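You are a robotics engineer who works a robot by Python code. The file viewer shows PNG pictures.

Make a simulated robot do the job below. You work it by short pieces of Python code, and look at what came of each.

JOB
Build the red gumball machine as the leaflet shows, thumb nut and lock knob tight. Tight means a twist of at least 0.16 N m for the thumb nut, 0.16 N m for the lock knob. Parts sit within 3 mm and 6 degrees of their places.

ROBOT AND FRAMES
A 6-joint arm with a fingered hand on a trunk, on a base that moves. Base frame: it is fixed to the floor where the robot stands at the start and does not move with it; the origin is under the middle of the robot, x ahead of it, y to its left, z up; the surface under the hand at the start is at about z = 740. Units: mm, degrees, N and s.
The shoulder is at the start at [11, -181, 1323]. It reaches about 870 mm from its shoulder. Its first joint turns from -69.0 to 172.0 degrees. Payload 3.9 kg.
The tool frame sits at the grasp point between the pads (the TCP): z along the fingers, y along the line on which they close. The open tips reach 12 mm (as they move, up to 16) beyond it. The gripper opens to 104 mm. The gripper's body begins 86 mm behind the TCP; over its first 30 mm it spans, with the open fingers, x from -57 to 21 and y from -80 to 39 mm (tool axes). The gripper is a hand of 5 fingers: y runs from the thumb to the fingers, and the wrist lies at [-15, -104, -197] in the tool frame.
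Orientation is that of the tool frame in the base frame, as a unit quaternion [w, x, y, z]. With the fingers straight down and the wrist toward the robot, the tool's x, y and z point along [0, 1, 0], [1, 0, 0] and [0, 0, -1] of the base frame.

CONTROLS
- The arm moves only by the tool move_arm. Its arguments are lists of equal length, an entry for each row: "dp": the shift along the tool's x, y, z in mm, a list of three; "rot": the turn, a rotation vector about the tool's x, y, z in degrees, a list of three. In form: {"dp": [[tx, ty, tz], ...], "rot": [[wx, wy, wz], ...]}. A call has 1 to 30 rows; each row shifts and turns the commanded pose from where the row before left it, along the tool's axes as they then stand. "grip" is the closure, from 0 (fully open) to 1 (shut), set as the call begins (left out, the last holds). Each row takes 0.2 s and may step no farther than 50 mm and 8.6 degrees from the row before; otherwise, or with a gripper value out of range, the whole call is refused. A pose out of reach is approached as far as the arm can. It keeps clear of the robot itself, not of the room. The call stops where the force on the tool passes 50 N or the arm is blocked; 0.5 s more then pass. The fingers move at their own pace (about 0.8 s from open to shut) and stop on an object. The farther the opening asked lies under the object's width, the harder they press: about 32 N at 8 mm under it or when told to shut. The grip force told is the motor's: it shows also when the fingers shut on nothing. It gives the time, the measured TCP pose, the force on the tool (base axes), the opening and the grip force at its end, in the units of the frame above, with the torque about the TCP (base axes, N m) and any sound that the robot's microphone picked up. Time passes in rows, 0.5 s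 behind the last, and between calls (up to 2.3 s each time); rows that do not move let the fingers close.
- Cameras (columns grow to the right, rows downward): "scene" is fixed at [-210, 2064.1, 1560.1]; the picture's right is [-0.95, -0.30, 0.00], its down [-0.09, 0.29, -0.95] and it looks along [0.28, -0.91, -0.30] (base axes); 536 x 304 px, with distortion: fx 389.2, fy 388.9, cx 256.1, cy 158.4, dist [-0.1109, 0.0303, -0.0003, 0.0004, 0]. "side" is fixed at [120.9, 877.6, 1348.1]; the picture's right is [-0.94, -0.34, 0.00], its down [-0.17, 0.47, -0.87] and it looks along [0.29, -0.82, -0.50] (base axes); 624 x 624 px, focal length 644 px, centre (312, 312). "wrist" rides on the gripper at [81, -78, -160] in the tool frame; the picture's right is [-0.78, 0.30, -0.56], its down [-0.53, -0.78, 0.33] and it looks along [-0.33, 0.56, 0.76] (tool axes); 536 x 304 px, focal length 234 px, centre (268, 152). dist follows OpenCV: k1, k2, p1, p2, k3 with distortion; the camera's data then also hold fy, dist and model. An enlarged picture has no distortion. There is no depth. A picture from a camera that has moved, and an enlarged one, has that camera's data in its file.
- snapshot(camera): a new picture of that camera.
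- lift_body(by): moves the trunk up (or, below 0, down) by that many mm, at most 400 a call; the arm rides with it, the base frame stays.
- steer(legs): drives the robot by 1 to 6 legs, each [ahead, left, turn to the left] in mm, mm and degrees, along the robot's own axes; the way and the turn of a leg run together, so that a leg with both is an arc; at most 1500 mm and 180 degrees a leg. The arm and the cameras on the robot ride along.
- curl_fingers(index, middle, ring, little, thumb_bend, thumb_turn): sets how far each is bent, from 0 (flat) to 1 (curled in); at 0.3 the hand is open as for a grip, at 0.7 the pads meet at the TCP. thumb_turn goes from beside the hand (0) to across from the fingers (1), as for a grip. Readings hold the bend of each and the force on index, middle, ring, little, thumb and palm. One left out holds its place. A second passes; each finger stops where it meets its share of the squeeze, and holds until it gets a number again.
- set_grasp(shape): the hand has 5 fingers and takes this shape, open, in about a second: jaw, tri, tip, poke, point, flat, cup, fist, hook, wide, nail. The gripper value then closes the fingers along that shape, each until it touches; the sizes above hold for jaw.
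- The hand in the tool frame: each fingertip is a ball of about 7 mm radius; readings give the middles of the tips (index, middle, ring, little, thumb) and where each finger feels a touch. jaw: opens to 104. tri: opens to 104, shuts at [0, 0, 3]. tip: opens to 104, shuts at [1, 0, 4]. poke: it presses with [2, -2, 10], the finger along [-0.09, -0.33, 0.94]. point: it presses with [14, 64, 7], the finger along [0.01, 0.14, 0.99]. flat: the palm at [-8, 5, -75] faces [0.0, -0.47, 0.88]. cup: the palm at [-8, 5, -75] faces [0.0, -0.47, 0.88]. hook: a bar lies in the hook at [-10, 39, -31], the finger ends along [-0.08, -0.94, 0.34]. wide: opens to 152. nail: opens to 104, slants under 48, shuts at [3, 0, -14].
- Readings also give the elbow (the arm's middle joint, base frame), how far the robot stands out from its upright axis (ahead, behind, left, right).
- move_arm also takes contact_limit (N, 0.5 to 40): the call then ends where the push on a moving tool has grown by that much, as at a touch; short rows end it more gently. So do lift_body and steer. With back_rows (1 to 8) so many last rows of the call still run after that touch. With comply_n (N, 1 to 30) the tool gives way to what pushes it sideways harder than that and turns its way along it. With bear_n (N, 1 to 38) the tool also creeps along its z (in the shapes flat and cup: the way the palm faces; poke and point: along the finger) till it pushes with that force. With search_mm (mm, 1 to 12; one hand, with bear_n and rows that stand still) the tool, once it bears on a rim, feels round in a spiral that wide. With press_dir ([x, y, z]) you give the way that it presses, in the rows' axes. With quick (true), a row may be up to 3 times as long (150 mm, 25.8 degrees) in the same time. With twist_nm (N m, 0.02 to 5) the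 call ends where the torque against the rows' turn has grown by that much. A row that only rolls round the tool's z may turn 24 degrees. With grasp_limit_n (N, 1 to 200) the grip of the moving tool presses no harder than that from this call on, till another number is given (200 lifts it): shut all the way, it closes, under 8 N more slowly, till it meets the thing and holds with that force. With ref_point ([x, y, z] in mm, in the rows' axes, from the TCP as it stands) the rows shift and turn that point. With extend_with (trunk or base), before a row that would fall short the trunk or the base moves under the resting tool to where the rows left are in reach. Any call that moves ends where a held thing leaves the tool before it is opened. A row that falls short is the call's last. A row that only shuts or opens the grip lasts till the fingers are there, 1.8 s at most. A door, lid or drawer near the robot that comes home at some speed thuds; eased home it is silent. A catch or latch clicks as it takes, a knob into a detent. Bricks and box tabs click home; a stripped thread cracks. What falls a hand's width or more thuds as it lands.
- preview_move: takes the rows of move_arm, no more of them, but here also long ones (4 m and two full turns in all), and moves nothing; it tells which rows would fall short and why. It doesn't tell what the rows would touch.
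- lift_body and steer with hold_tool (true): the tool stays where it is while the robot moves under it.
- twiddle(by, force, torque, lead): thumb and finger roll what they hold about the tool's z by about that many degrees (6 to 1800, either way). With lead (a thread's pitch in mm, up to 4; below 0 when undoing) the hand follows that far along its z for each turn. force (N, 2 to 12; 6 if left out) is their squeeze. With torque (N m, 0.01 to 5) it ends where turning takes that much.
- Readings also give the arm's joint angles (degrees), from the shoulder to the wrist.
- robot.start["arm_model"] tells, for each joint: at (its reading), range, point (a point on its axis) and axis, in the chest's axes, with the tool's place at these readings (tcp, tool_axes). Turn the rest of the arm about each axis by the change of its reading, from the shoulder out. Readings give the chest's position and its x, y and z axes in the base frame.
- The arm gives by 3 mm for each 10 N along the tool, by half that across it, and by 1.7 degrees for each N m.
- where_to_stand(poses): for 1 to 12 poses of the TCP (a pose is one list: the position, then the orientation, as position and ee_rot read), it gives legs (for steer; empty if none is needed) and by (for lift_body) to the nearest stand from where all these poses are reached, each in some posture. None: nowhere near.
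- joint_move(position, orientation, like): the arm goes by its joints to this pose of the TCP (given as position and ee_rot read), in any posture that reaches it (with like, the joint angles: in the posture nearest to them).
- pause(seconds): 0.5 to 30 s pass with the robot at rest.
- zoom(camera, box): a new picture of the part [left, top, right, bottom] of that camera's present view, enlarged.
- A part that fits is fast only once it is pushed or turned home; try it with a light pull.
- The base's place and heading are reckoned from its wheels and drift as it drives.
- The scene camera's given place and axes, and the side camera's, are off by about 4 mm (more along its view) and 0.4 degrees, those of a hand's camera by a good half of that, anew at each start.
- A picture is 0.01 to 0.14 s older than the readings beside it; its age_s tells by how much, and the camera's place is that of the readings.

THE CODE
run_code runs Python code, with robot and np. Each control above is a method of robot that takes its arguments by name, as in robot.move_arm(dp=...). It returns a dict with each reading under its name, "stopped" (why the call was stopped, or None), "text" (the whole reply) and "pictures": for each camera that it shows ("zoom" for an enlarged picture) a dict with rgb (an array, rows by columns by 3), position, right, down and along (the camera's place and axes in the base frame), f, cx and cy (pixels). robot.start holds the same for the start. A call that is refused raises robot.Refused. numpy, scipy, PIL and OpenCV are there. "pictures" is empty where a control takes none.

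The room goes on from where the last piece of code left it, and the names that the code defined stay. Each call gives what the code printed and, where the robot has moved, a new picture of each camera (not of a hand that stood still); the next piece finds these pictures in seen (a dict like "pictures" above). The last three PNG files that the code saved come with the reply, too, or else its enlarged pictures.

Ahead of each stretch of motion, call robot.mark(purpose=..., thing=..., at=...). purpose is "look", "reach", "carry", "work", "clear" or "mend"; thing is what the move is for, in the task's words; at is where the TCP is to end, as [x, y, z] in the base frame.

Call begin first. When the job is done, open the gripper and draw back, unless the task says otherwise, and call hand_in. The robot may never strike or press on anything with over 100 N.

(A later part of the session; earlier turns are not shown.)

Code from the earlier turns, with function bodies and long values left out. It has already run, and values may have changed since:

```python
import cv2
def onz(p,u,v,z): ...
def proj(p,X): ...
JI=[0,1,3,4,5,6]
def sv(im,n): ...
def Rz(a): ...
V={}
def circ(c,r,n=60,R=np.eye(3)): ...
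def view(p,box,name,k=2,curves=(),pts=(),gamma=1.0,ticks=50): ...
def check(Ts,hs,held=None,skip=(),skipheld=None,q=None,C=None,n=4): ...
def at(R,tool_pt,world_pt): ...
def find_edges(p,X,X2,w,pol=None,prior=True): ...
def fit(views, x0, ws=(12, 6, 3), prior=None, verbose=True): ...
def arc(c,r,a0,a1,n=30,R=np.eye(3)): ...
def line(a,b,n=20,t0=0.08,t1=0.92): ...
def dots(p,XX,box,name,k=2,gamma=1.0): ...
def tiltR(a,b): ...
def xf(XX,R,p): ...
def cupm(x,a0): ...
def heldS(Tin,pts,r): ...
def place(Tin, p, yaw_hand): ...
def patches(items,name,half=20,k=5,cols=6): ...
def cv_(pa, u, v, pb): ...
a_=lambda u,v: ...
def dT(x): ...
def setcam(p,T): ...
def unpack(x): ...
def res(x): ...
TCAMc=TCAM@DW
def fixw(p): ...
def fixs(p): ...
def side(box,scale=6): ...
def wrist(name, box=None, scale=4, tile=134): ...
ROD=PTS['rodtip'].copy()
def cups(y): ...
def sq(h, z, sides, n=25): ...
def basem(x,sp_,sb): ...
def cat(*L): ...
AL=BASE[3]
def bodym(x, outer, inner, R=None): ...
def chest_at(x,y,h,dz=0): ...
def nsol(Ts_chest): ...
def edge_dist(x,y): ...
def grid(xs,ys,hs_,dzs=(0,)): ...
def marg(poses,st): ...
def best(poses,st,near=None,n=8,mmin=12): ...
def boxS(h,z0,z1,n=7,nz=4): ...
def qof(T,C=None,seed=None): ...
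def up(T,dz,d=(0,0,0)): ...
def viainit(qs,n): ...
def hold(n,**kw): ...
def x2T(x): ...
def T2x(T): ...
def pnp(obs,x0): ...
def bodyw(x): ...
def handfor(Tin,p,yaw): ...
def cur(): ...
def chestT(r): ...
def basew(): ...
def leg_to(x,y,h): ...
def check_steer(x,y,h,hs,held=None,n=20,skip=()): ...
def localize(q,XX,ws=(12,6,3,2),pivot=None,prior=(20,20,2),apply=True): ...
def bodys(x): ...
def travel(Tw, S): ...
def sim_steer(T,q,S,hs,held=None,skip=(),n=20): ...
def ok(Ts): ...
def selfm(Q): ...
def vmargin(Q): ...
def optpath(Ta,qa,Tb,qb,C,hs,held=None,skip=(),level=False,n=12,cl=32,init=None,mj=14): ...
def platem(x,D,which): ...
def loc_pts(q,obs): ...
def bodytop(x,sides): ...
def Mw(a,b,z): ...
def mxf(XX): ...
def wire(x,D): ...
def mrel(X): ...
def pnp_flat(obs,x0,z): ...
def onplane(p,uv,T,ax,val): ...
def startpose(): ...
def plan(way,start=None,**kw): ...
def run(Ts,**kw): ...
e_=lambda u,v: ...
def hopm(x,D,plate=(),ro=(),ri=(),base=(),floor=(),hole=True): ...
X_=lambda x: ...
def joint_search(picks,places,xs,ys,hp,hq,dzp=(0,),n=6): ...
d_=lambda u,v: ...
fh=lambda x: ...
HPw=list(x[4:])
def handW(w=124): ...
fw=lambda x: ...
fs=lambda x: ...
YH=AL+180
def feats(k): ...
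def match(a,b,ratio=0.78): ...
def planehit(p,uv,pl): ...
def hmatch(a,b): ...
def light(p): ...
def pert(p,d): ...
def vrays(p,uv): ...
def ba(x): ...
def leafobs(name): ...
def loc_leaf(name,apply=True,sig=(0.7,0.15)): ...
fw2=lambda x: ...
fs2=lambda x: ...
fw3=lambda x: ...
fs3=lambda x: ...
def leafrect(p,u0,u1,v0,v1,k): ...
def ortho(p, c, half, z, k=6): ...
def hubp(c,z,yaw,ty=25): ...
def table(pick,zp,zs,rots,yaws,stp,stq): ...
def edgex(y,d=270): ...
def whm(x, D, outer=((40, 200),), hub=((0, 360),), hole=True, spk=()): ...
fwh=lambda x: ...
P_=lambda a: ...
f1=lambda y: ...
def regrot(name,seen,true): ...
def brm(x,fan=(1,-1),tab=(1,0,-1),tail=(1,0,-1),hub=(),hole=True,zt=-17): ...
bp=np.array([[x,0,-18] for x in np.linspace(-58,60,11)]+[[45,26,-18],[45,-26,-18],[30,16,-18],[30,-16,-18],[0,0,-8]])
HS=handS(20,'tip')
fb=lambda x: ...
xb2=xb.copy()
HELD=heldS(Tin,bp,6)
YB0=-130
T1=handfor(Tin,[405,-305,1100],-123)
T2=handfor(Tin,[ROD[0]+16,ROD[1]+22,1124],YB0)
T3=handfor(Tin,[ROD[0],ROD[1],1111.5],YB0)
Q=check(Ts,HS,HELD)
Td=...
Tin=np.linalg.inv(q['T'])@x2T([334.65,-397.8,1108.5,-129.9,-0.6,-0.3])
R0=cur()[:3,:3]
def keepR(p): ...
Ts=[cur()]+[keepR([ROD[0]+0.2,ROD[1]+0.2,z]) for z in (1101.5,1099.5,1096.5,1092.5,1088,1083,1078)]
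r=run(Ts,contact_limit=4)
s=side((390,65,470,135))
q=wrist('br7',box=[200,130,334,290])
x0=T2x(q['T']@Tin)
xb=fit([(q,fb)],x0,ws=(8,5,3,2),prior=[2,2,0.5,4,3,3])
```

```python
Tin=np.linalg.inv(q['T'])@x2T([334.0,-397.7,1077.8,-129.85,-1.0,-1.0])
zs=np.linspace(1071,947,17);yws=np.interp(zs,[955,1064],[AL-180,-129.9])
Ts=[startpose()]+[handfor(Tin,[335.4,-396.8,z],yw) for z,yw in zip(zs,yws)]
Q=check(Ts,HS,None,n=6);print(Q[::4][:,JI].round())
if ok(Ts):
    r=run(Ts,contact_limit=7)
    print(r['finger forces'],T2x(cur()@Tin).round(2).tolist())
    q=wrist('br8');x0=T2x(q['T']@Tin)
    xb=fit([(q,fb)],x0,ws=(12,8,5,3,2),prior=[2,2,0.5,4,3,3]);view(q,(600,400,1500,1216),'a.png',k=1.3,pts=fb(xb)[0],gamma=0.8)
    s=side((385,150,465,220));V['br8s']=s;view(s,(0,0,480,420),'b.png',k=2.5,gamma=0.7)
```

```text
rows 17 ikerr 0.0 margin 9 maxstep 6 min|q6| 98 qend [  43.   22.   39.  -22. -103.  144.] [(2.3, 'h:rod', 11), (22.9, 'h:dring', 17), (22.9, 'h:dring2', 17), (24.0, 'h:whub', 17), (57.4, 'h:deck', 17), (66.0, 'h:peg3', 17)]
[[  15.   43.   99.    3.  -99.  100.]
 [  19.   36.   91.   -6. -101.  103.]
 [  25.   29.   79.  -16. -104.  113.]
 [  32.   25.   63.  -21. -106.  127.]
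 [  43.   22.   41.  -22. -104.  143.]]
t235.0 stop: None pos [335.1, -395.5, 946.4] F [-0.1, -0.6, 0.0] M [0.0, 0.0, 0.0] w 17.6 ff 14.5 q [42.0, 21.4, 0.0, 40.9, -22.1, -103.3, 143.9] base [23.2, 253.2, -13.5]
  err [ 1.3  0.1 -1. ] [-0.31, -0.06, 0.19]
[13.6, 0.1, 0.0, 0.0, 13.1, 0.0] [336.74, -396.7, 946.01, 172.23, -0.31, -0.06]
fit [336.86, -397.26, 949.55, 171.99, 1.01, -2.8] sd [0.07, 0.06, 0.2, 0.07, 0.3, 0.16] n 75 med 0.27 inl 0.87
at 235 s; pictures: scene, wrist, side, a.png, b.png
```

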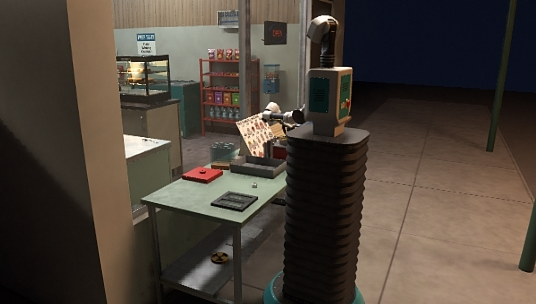

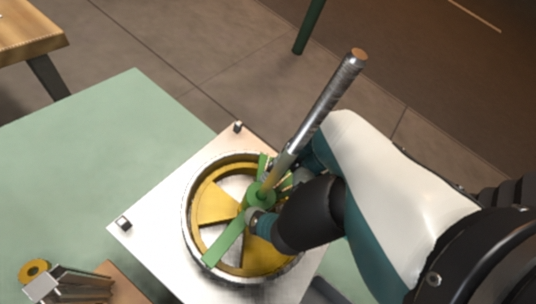

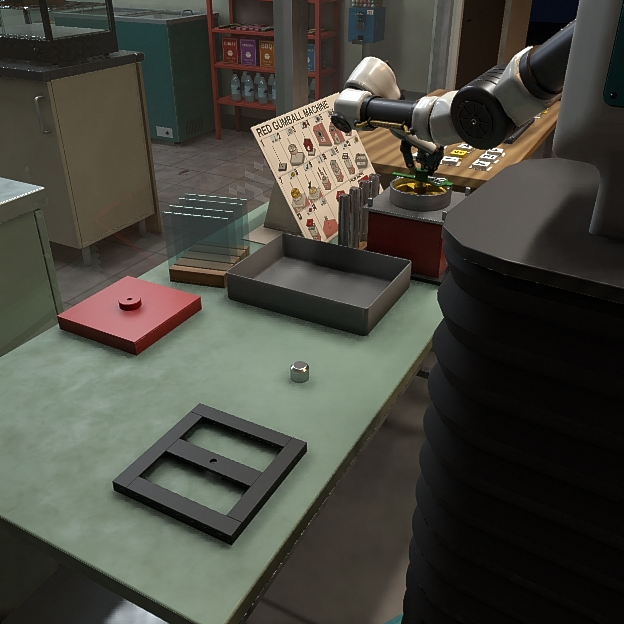

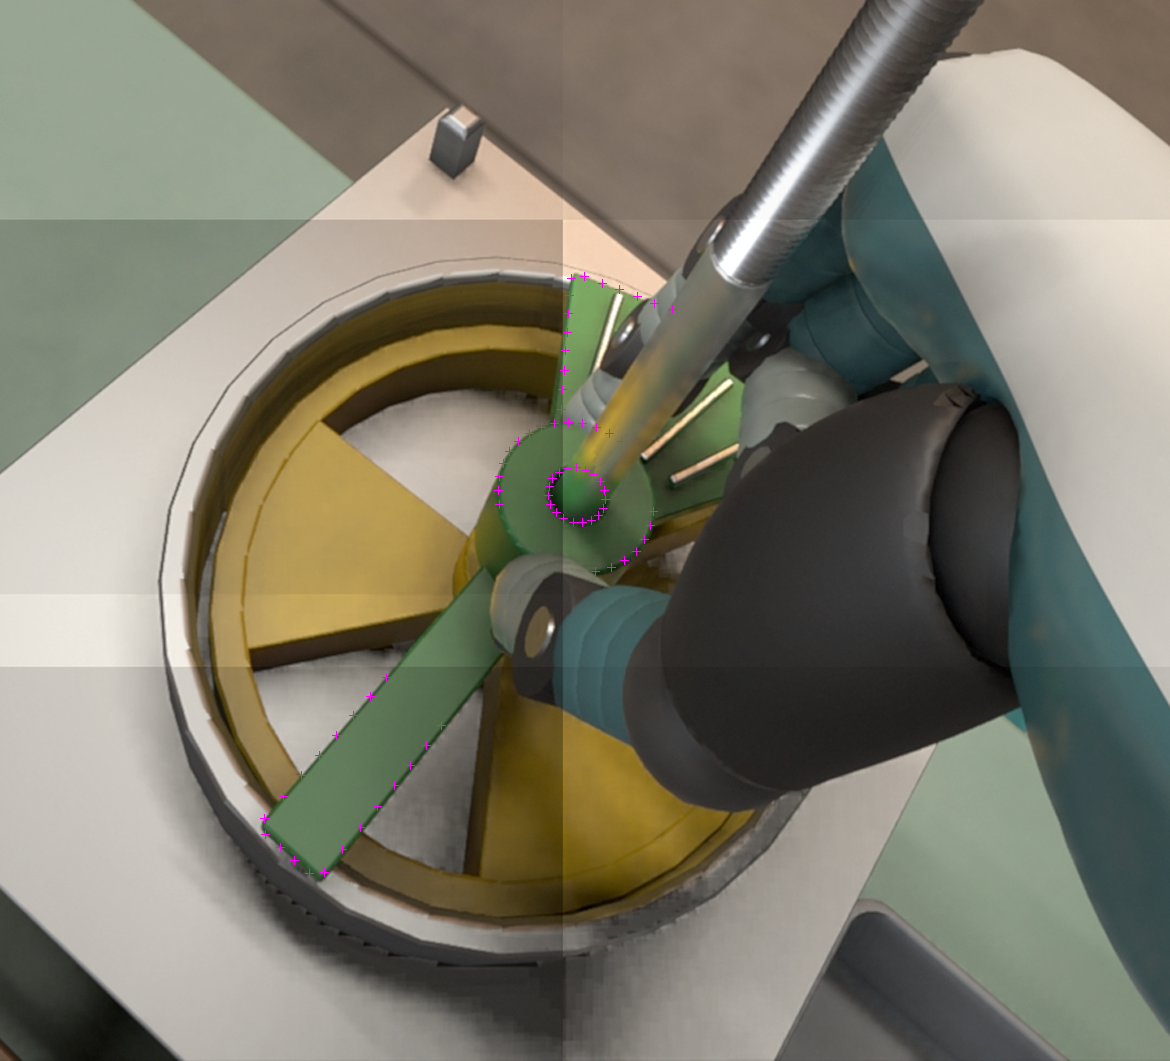

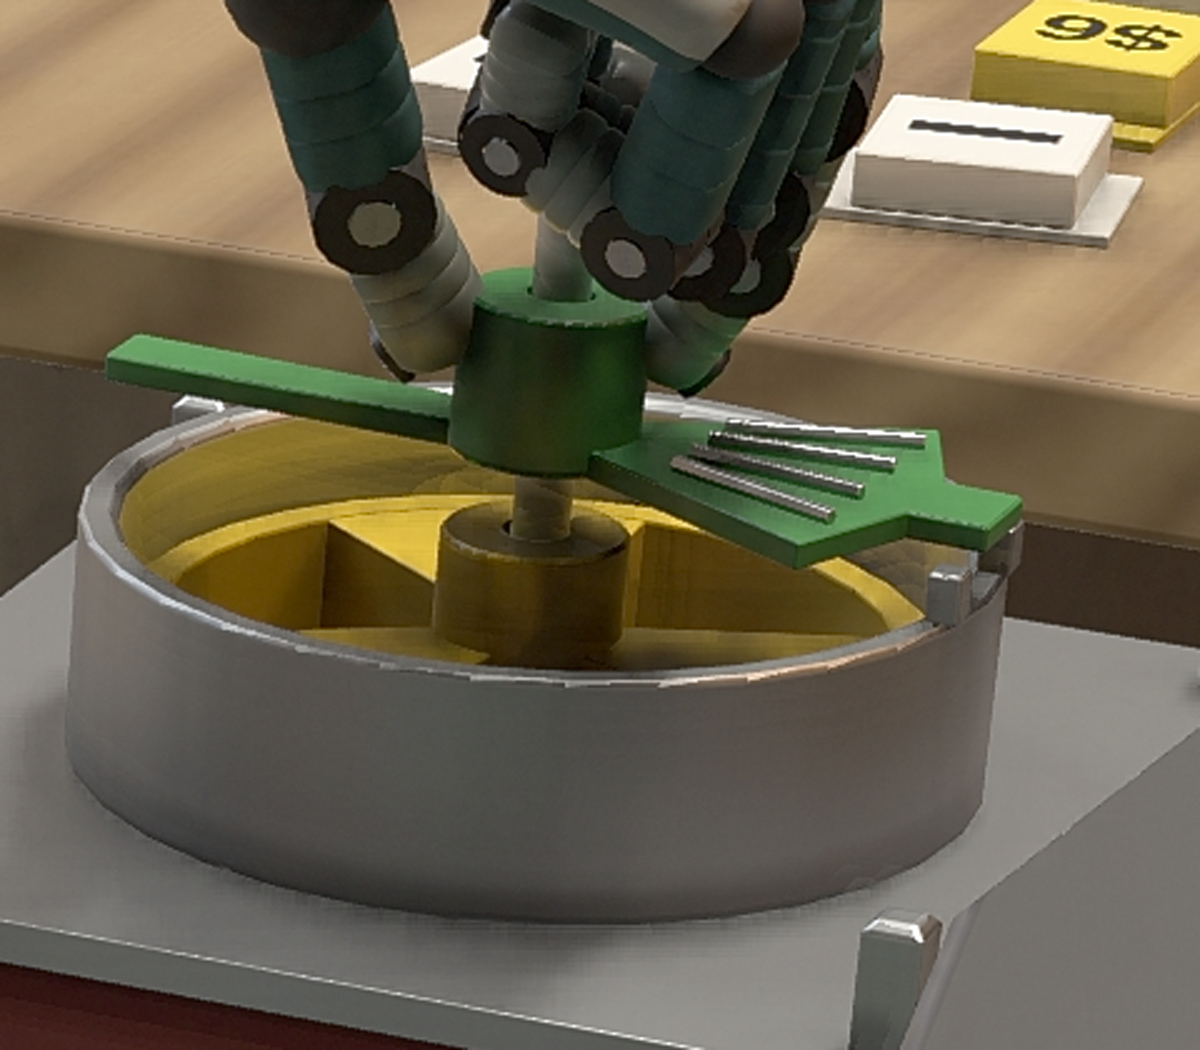

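```python
fd=lambda x: hopm(x,HPw,plate=[('L',(-20,70)),('F',(10,70)),('R',(-60,-10))],hole=False)
xd=fit([(q,fd)],[336.1,-396.2,880,YH,0,0],ws=(10,5,3),prior=[3,3,0.5,2,0.1,0.1])
print('lug',mrel(onz(V['br6'],700+569/1.5,450+862/1.5,921.5)),mrel(onz(V['wh7'],600+750/1.2,350+852/1.2,921.5)))
d=xb[3]-xd[3];print('yaw diff',d,'offset',xb[:2]-xd[:2])
Tc=cur();Hx=Tc@Tin;p=Hx[:3,3]
T1=at(Rz(-d*0.7)@Tc[:3,:3],Tin[:3,3],p+[-0.5,0.2,-4])
Ts=[startpose(),T1]+[up(T1,-z) for z in (3.5,6.5,9,11.5,13.5)]
r=run(Ts,contact_limit=3)
print(r['finger forces'],T2x(cur()@Tin).round(2).tolist())
s=side((385,150,465,220));view(s,(0,0,480,420),'b.png',k=2.5,gamma=0.7)
```

```text
fit [336.05, -397.82, 881.64, 171.98, 0.0, 0.02] sd [0.06, 0.05, 0.12, 0.07, 0.07, 0.08] n 66 med 0.05 inl 0.98
lug [-60.2  10.3 921.5] [-59.9  10.6 921.5]
yaw diff 0.005386720305750714 offset [0.8 0.6]
t236.3 stop: stopped in row 4: the force on the tool changed by as much as was asked; the commanded pose now lies on the row's line, as far along as the tool got pos [334.9, -395.2, 939.0] F [-0.6, 0.1, 0.6] M [-0.01, 0.07, -0.01] w 18.0 ff 13.7 q [42.4, 21.2, 0.0, 39.1, -22.3, -102.0, 144.4] base [23.2, 253.2, -13.5]
  err [ 0.2  0.4 11.3] [0.02, 0.15, 0.05]
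[13.6, 0.1, 0.1, 0.0, 13.3, 0.1] [336.49, -396.08, 939.84, 172.28, -0.29, 0.09]
at 236 s; pictures: scene, wrist, side, b.png
```

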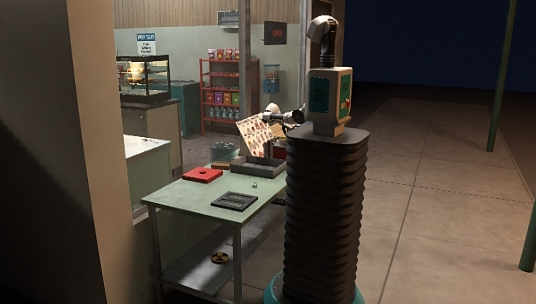

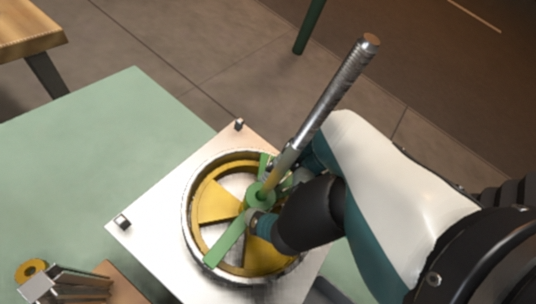

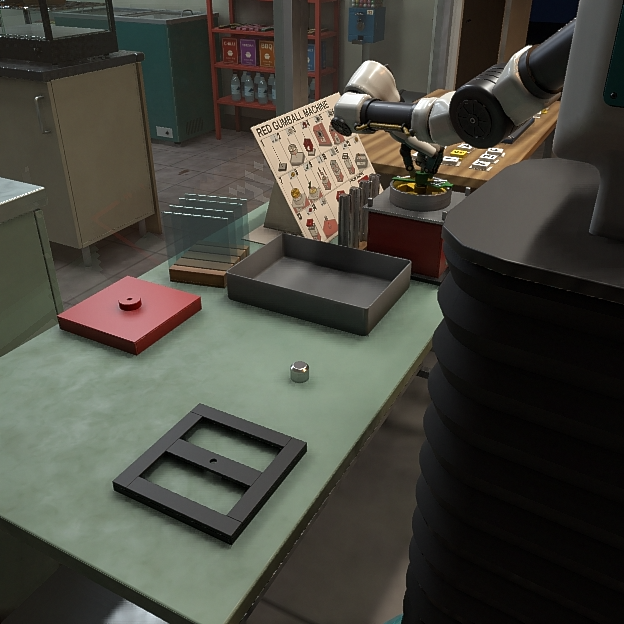

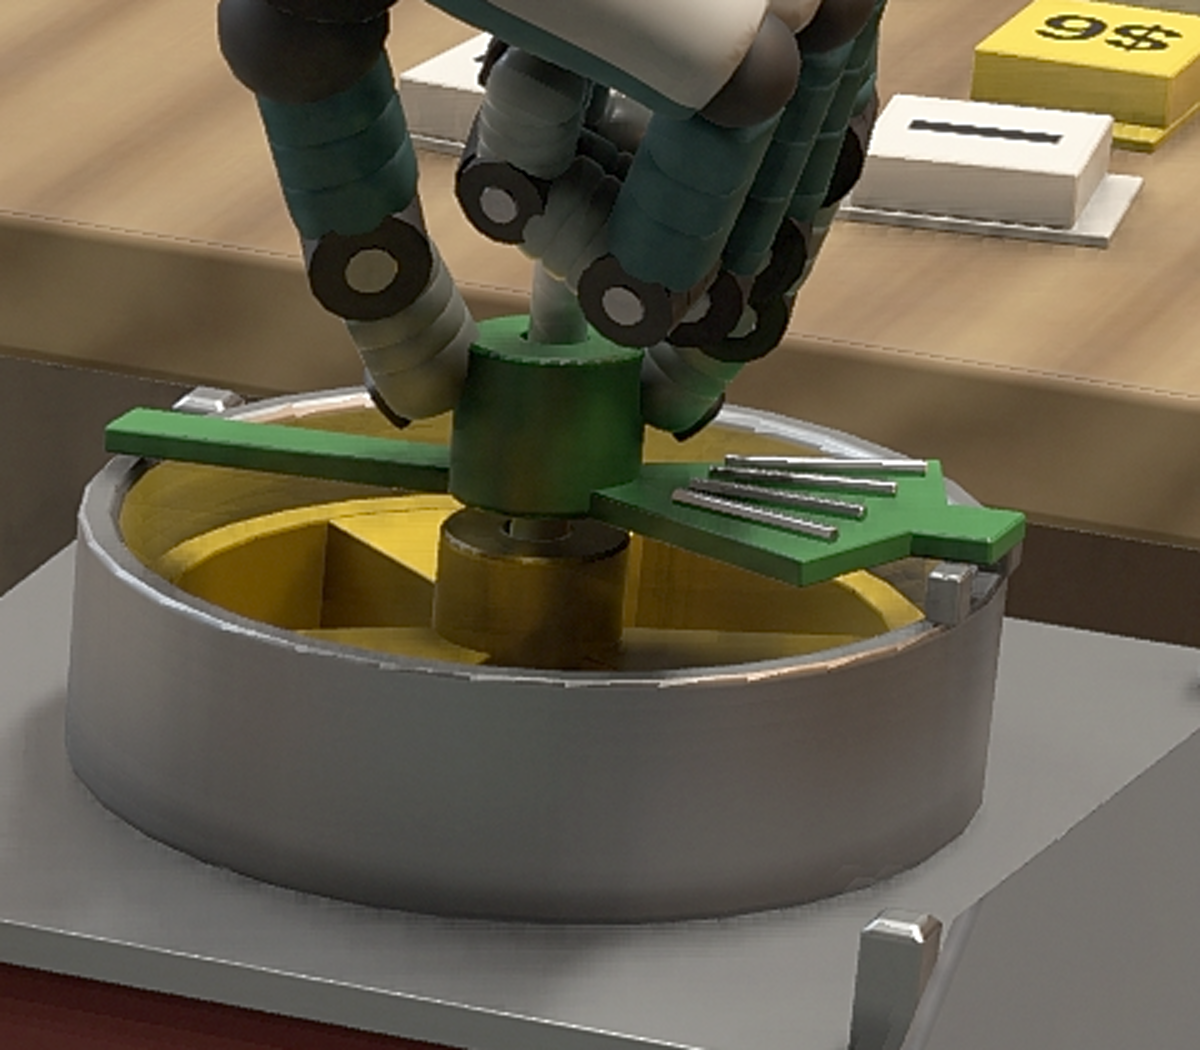

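```python
q=wrist('br9');x0=T2x(q['T']@Tin)
xd=fit([(q,fd)],[336.1,-396.2,880,YH,0,0],ws=(10,5,3),prior=[3,3,0.5,2,0.1,0.1])
xb=fit([(q,fb)],x0+[0,0,2,0,0,0],ws=(12,8,5,3,2),prior=[2,2,0.5,4,3,3])
rel=np.linalg.inv(x2T(xd))@x2T(xb);print(T2x(rel).round(2).tolist(),[(rel@np.r_[60,s_*7.6,-21,1])[:3].round(1).tolist() for s_ in (1,-1)])
view(q,(600,400,1500,1216),'a.png',k=1.3,pts=fb(xb)[0],gamma=0.8)
s=side((432,172,462,196));view(s,(0,0,180,144),'b.png',k=6,gamma=0.6)
z=robot.zoom(camera='scene',box=[262,112,302,152])['pictures']['zoom']
```

```text
fit [335.83, -396.63, 881.34, 171.99, 0.0, 0.03] sd [0.06, 0.06, 0.12, 0.08, 0.07, 0.1] n 65 med 0.04 inl 0.98
fit [337.36, -396.66, 943.63, 172.24, 3.59, 0.63] sd [0.14, 0.07, 0.31, 0.08, 0.32, 0.19] n 76 med 0.37 inl 0.91
[-1.48, -0.19, 62.29, 0.25, -3.46, -1.1] [[58.9, 6.4, 42.0], [58.9, -8.7, 42.9]]
at 236 s; pictures: a.png, b.png
```

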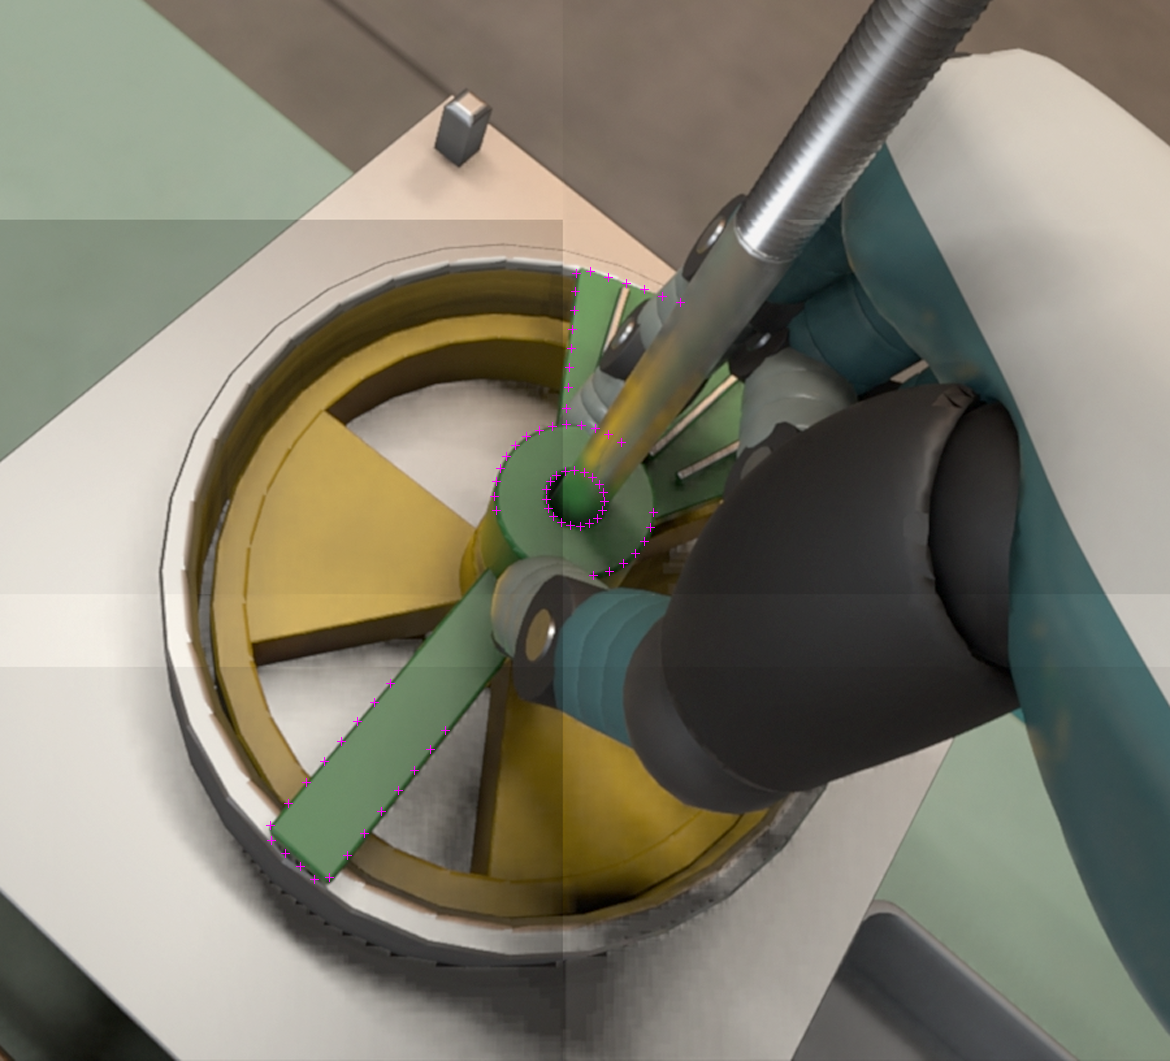

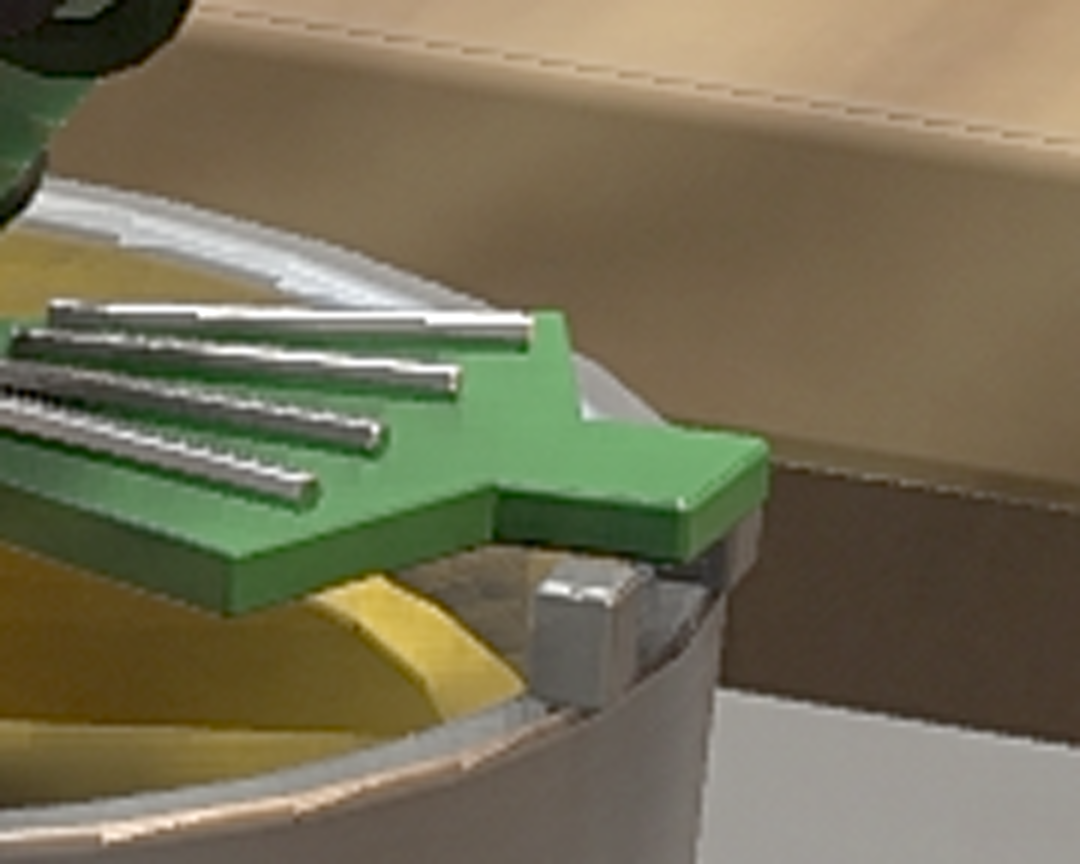

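```python
Tc=cur();p=(Tc@Tin)[:3,3]
rot_=lambda a,dz: at(Rz(a)@Tc[:3,:3],Tin[:3,3],p+[0,0,dz])
Ts=[Tc,rot_(-0.8,0),rot_(-1.3,-0.3),rot_(-1.3,-1.5),rot_(-1.2,-3.5),rot_(-1.1,-5.5),rot_(-1.0,-7.5)]
r=run(Ts,contact_limit=3)
print(r['finger forces'],T2x(cur()@Tin).round(2).tolist())
s=side((385,150,465,220));view(s,(0,0,480,420),'b.png',k=2.5,gamma=0.7)
```

```text
t237.9 stop: stopped in row 6: the force on the tool changed by as much as was asked; the commanded pose now lies on the row's line, as far along as the tool got pos [333.5, -394.9, 939.1] F [0.2, -0.5, 1.1] M [0.02, 0.1, 0.0] w 18.0 ff 14.2 q [43.3, 21.3, 0.0, 37.5, -21.9, -101.9, 145.4] base [23.2, 253.2, -13.5]
  err [-1.  -0.5  6.4] [0.18, -0.34, -0.21]
[13.7, 0.1, 0.1, 0.0, 13.6, 0.0] [335.53, -396.63, 938.75, 171.07, -0.11, -0.25]
at 238 s; pictures: scene, wrist, side, b.png
```

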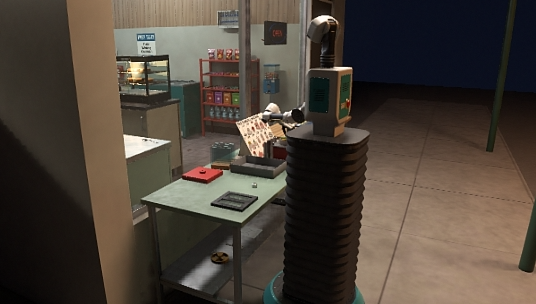

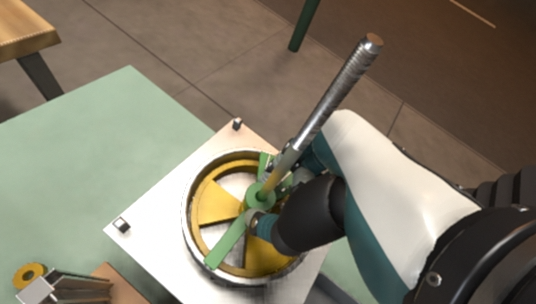

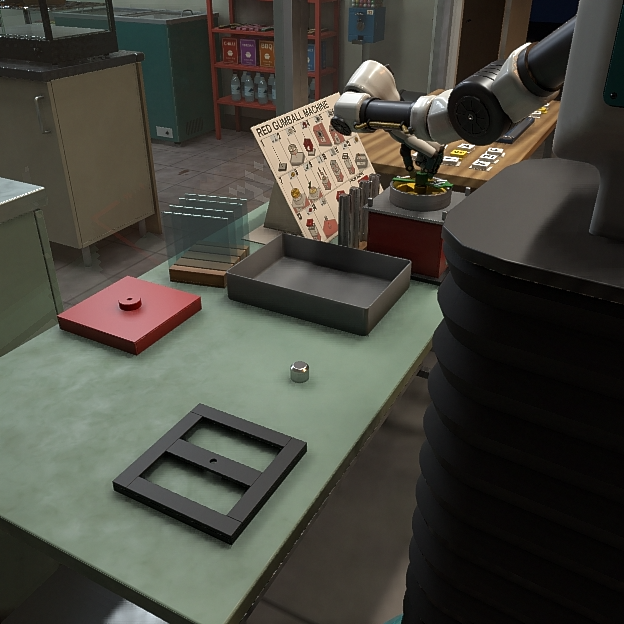

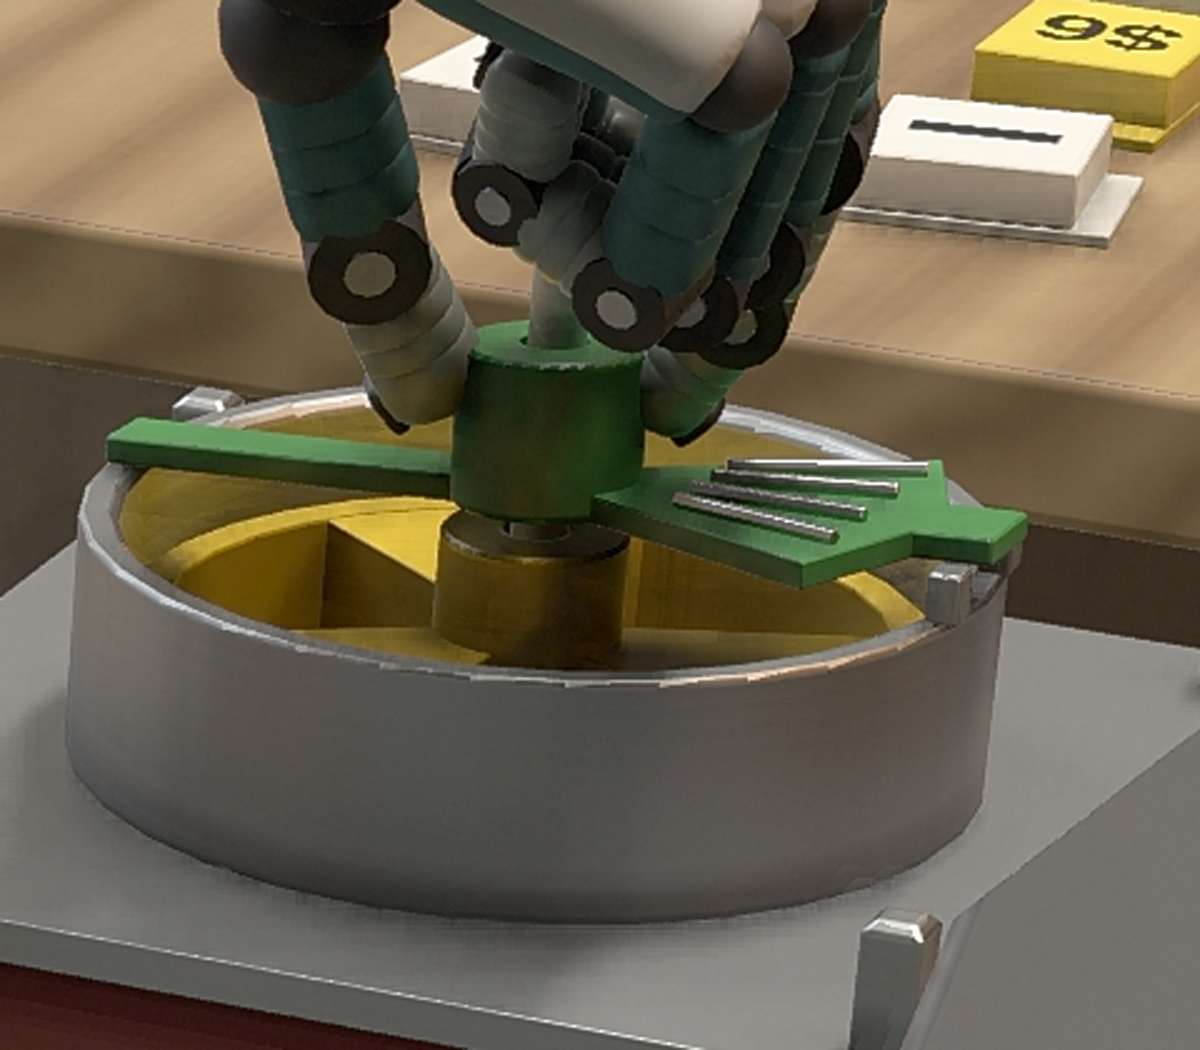

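```python
robot.mark(purpose='mend',thing='green brush',at=[float(v) for v in up(cur(),-6)[:3,3]])
Tc=cur();Ts=[Tc,up(Tc,2),up(Tc,4)]
r=run(Ts)
q=wrist('br10');x0=T2x(q['T']@Tin)
xd=fit([(q,fd)],[336.1,-396.2,880,YH,0,0],ws=(10,5,3),prior=[3,3,0.5,2,0.1,0.1])
xb=fit([(q,fb)],x0+[0,0,2,0,0,0],ws=(12,8,5,3,2),prior=[2,2,0.5,4,3,3])
rel=np.linalg.inv(x2T(xd))@x2T(xb);print(T2x(rel).round(2).tolist(),[(rel@np.r_[60,s_*7.6,-21,1])[:3].round(1).tolist() for s_ in (1,-1)])
s=side((432,172,462,196));view(s,(0,0,180,144),'b.png',k=6,gamma=0.6)
s=side((385,150,465,220));V['br10s']=s;view(s,(0,0,480,420),'a.png',k=2.5,gamma=0.7)
```

```text
t238.6 stop: None pos [333.7, -394.4, 943.4] F [0.8, -1.8, 0.7] M [0.01, 0.02, 0.0] w 17.8 ff 13.9 q [42.7, 21.4, 0.0, 39.3, -21.7, -103.1, 145.0] base [23.2, 253.2, -13.5]
  err [-0.3  0.8 -0. ] [0.06, -0.05, 0.0]
fit [335.73, -397.15, 881.5, 171.98, 0.0, 0.02] sd [0.06, 0.06, 0.12, 0.07, 0.07, 0.08] n 66 med 0.17 inl 0.98
fit [336.04, -396.29, 945.0, 171.93, 0.45, -0.37] sd [0.1, 0.05, 0.25, 0.1, 0.34, 0.16] n 74 med 0.49 inl 0.89
[-0.17, -0.9, 63.5, -0.04, -0.5, 0.32] [[59.7, 6.5, 42.1], [59.7, -8.7, 42.2]]
at 239 s; pictures: scene, wrist, side, b.png, a.png
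```

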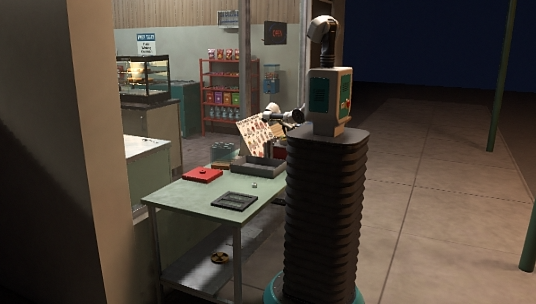

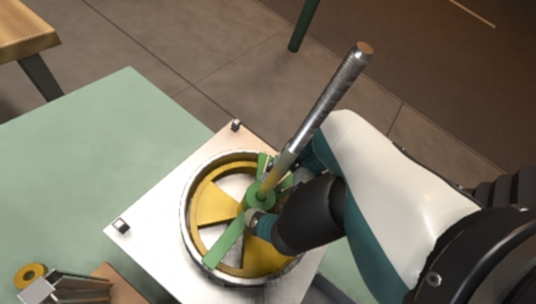

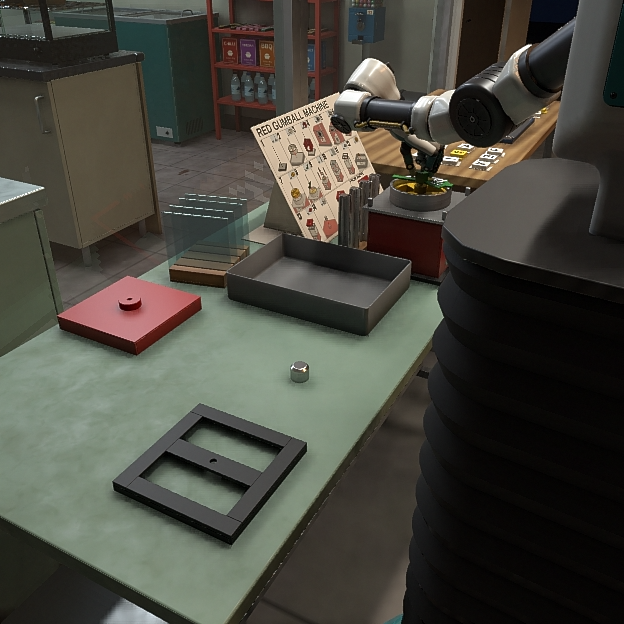

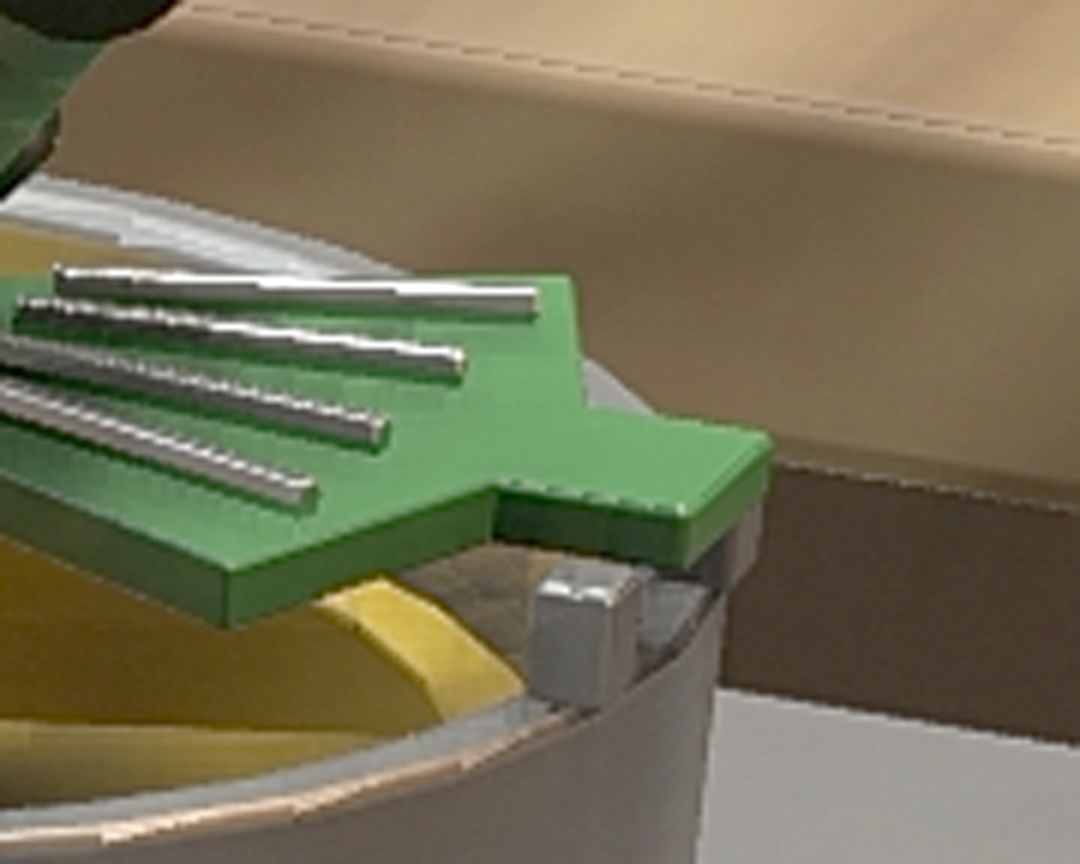

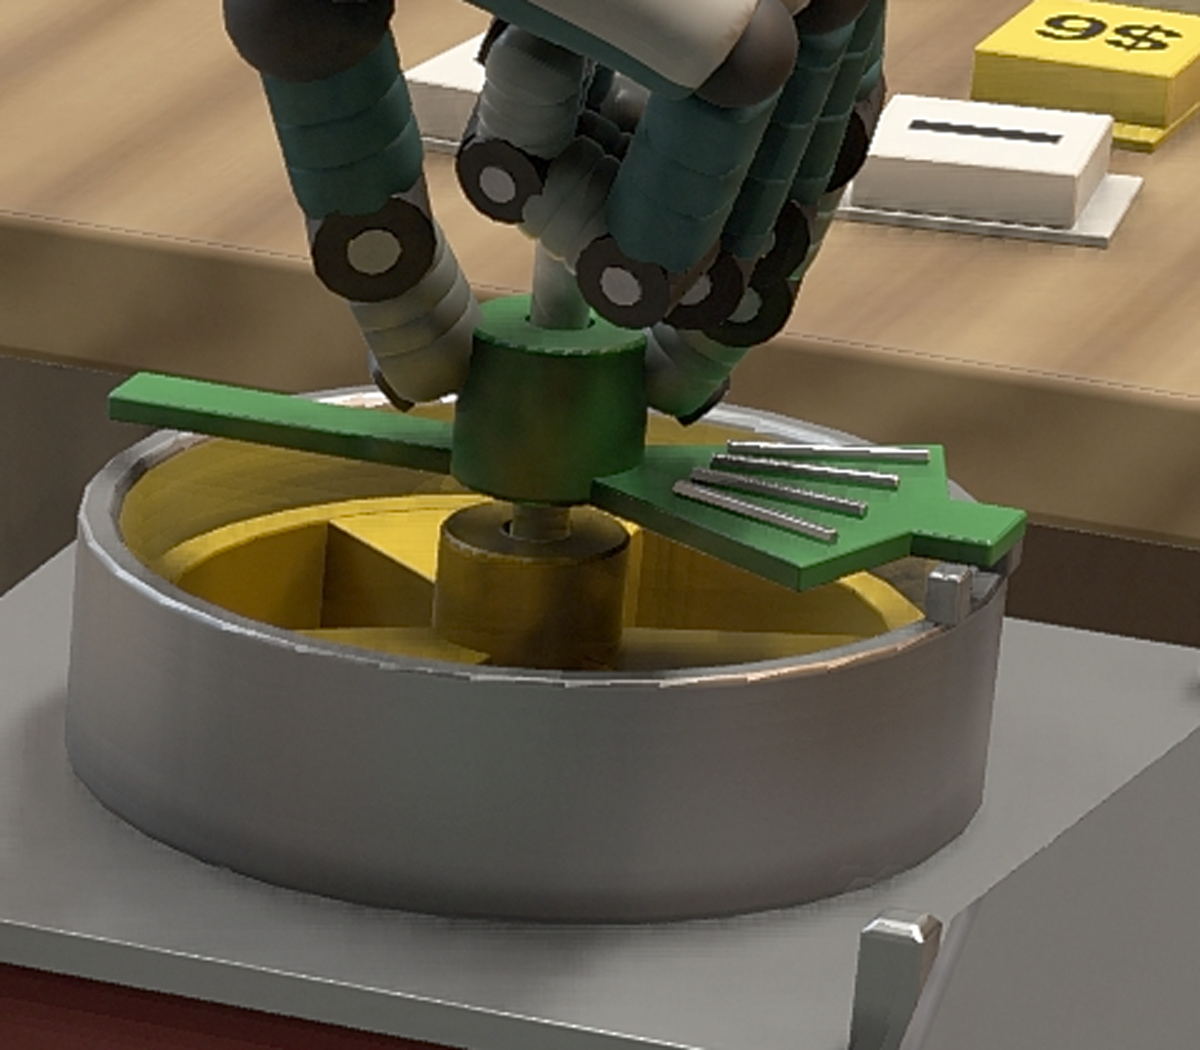

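```python
ims=[]
for k in ('br8','br9','br10'):
    q=V[k];xd=fit([(q,fd)],[336.1,-396.2,880,YH,0,0],ws=(10,5,3),prior=[3,3,0.5,2,0.1,0.1],verbose=False);Td=x2T(xd)
    zt={'br8':46.5,'br9':45.5,'br10':45.3}[k]
    X,Y=np.meshgrid(np.arange(10,75,1/8),np.arange(45,-25,-1/8));P=np.c_[X.ravel(),Y.ravel(),np.full(X.size,zt)]@Td[:3,:3].T+Td[:3,3]
    uv=proj(q,P).reshape(*X.shape,2).astype(np.float32)-0.5
    im=cv2.remap(np.ascontiguousarray(q['rgb']).astype(np.uint8),uv[...,0],uv[...,1],cv2.INTER_CUBIC)
    pl=np.array([[15,9.8],[45.3,29.6],[53.9,7.6],[64.1,7.6],[64.1,-7.6],[53.9,-7.6]]);cv2.polylines(im,[np.round(np.c_[(pl[:,0]-10)*8,(45-pl[:,1])*8]*16).astype(np.int32)],False,(255,0,255),1,cv2.LINE_AA,4)
    ims.append(im);print(k,(np.linalg.inv(Td)@np.r_[q['position'],1]).round())
q=V['br1'];Tb_=x2T([628.1,279.4,763.1,43.6,0,0]);P=np.c_[X.ravel(),Y.ravel(),np.full(X.size,-17)]@Tb_[:3,:3].T+Tb_[:3,3]
uv=proj(q,P).reshape(*X.shape,2).astype(np.float32)-0.5;im=cv2.remap(np.ascontiguousarray(q['rgb']).astype(np.uint8),uv[...,0],uv[...,1],cv2.INTER_CUBIC)
cv2.polylines(im,[np.round(np.c_[(pl[:,0]-10)*8,(45-pl[:,1])*8]*16).astype(np.int32)],False,(255,0,255),1,cv2.LINE_AA,4)
sv((255*(np.vstack([np.hstack(ims[:2]),np.hstack([ims[2],im])])/255)**0.7).astype(np.uint8),'a.png')
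q=V['br6'];xd=fit([(q,lambda x:hopm(x,HPw,plate=[('L',(-70,0)),('F',(-20,70)),('B',(-70,-30))],hole=False))],[336.1,-396.2,880,YH,0,0],ws=(10,5,3),prior=[3,3,0.5,2,0.1,0.1]);Td=x2T(xd)
X,Y=np.meshgrid(np.arange(45,75,1/20),np.arange(10,-25,-1/20));P=np.c_[X.ravel(),Y.ravel(),np.full(X.size,41.5)]@Td[:3,:3].T+Td[:3,3]
uv=proj(q,P).reshape(*X.shape,2).astype(np.float32)-0.5;sv(cv2.remap(np.ascontiguousarray(q['rgb']).astype(np.uint8),uv[...,0],uv[...,1],cv2.INTER_CUBIC),'b.png')
```

```text
br8 [-82.  -8. 243.   1.]
br9 [-82.  -7. 237.   1.]
br10 [-80.  -5. 240.   1.]
fit [336.33, -395.94, 882.93, 172.02, 0.01, 0.01] sd [0.06, 0.22, 0.36, 0.1, 0.07, 0.07] n 79 med 0.06 inl 0.99
at 239 s; pictures: a.png, b.png
```

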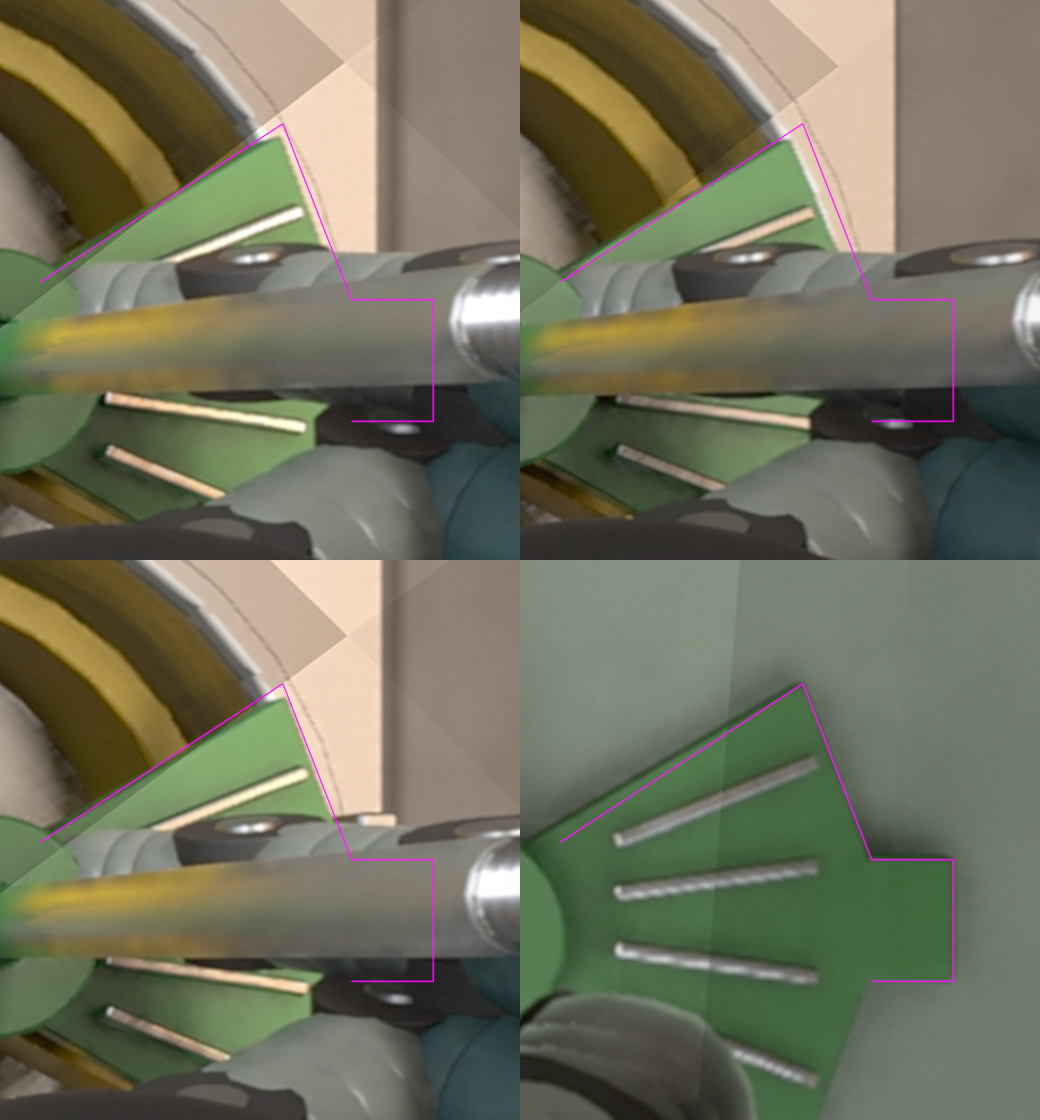

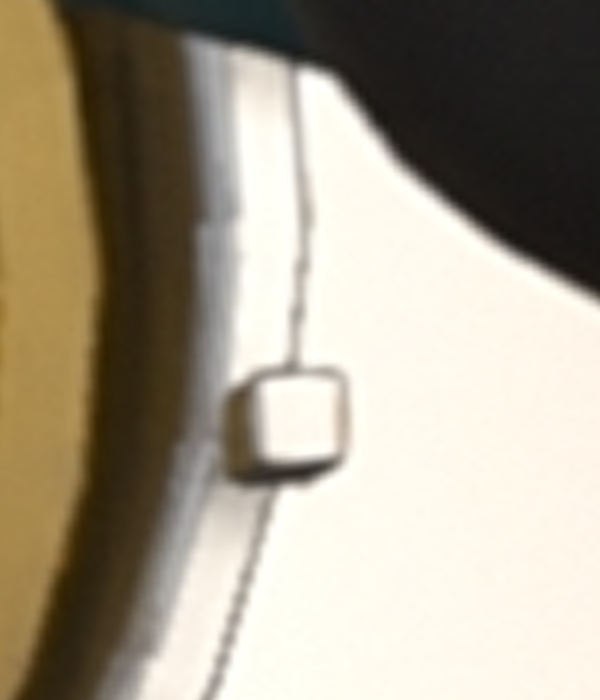

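```python
Tc=cur();p=(Tc@Tin)[:3,3]
rot_=lambda a,dy,dz: at(Rz(a)@Tc[:3,:3],Tin[:3,3],p+[0,dy,dz])
Ts=[startpose(),rot_(0.6,-0.4,2),rot_(1.2,-0.7,2.5),rot_(1.2,-0.7,1),rot_(1.2,-0.7,-2),rot_(1.2,-0.7,-5),rot_(1.2,-0.7,-8),rot_(1.2,-0.7,-10.5),rot_(1.2,-0.7,-12.5)]
r=run(Ts,contact_limit=3.5)
print(r['finger forces'],T2x(cur()@Tin).round(2).tolist())
s=side((385,150,465,220));view(s,(0,0,480,420),'b.png',k=2.5,gamma=0.7)
```

```text
t240.9 stop: stopped in row 8: the force on the tool changed by as much as was asked; the commanded pose now lies on the row's line, as far along as the tool got pos [333.5, -395.1, 936.3] F [-1.1, -1.2, 1.9] M [-0.02, 0.06, 0.04] w 17.8 ff 13.9 q [42.5, 21.2, 0.0, 38.3, -22.0, -101.4, 144.6] base [23.2, 253.2, -13.5]
  err [0.7 0.4 5.5] [0.11, 0.23, 0.06]
[13.1, 0.0, 0.0, 0.0, 13.0, 0.1] [335.91, -396.18, 935.73, 172.33, 0.06, -0.07]
at 241 s; pictures: scene, wrist, side, b.png
```

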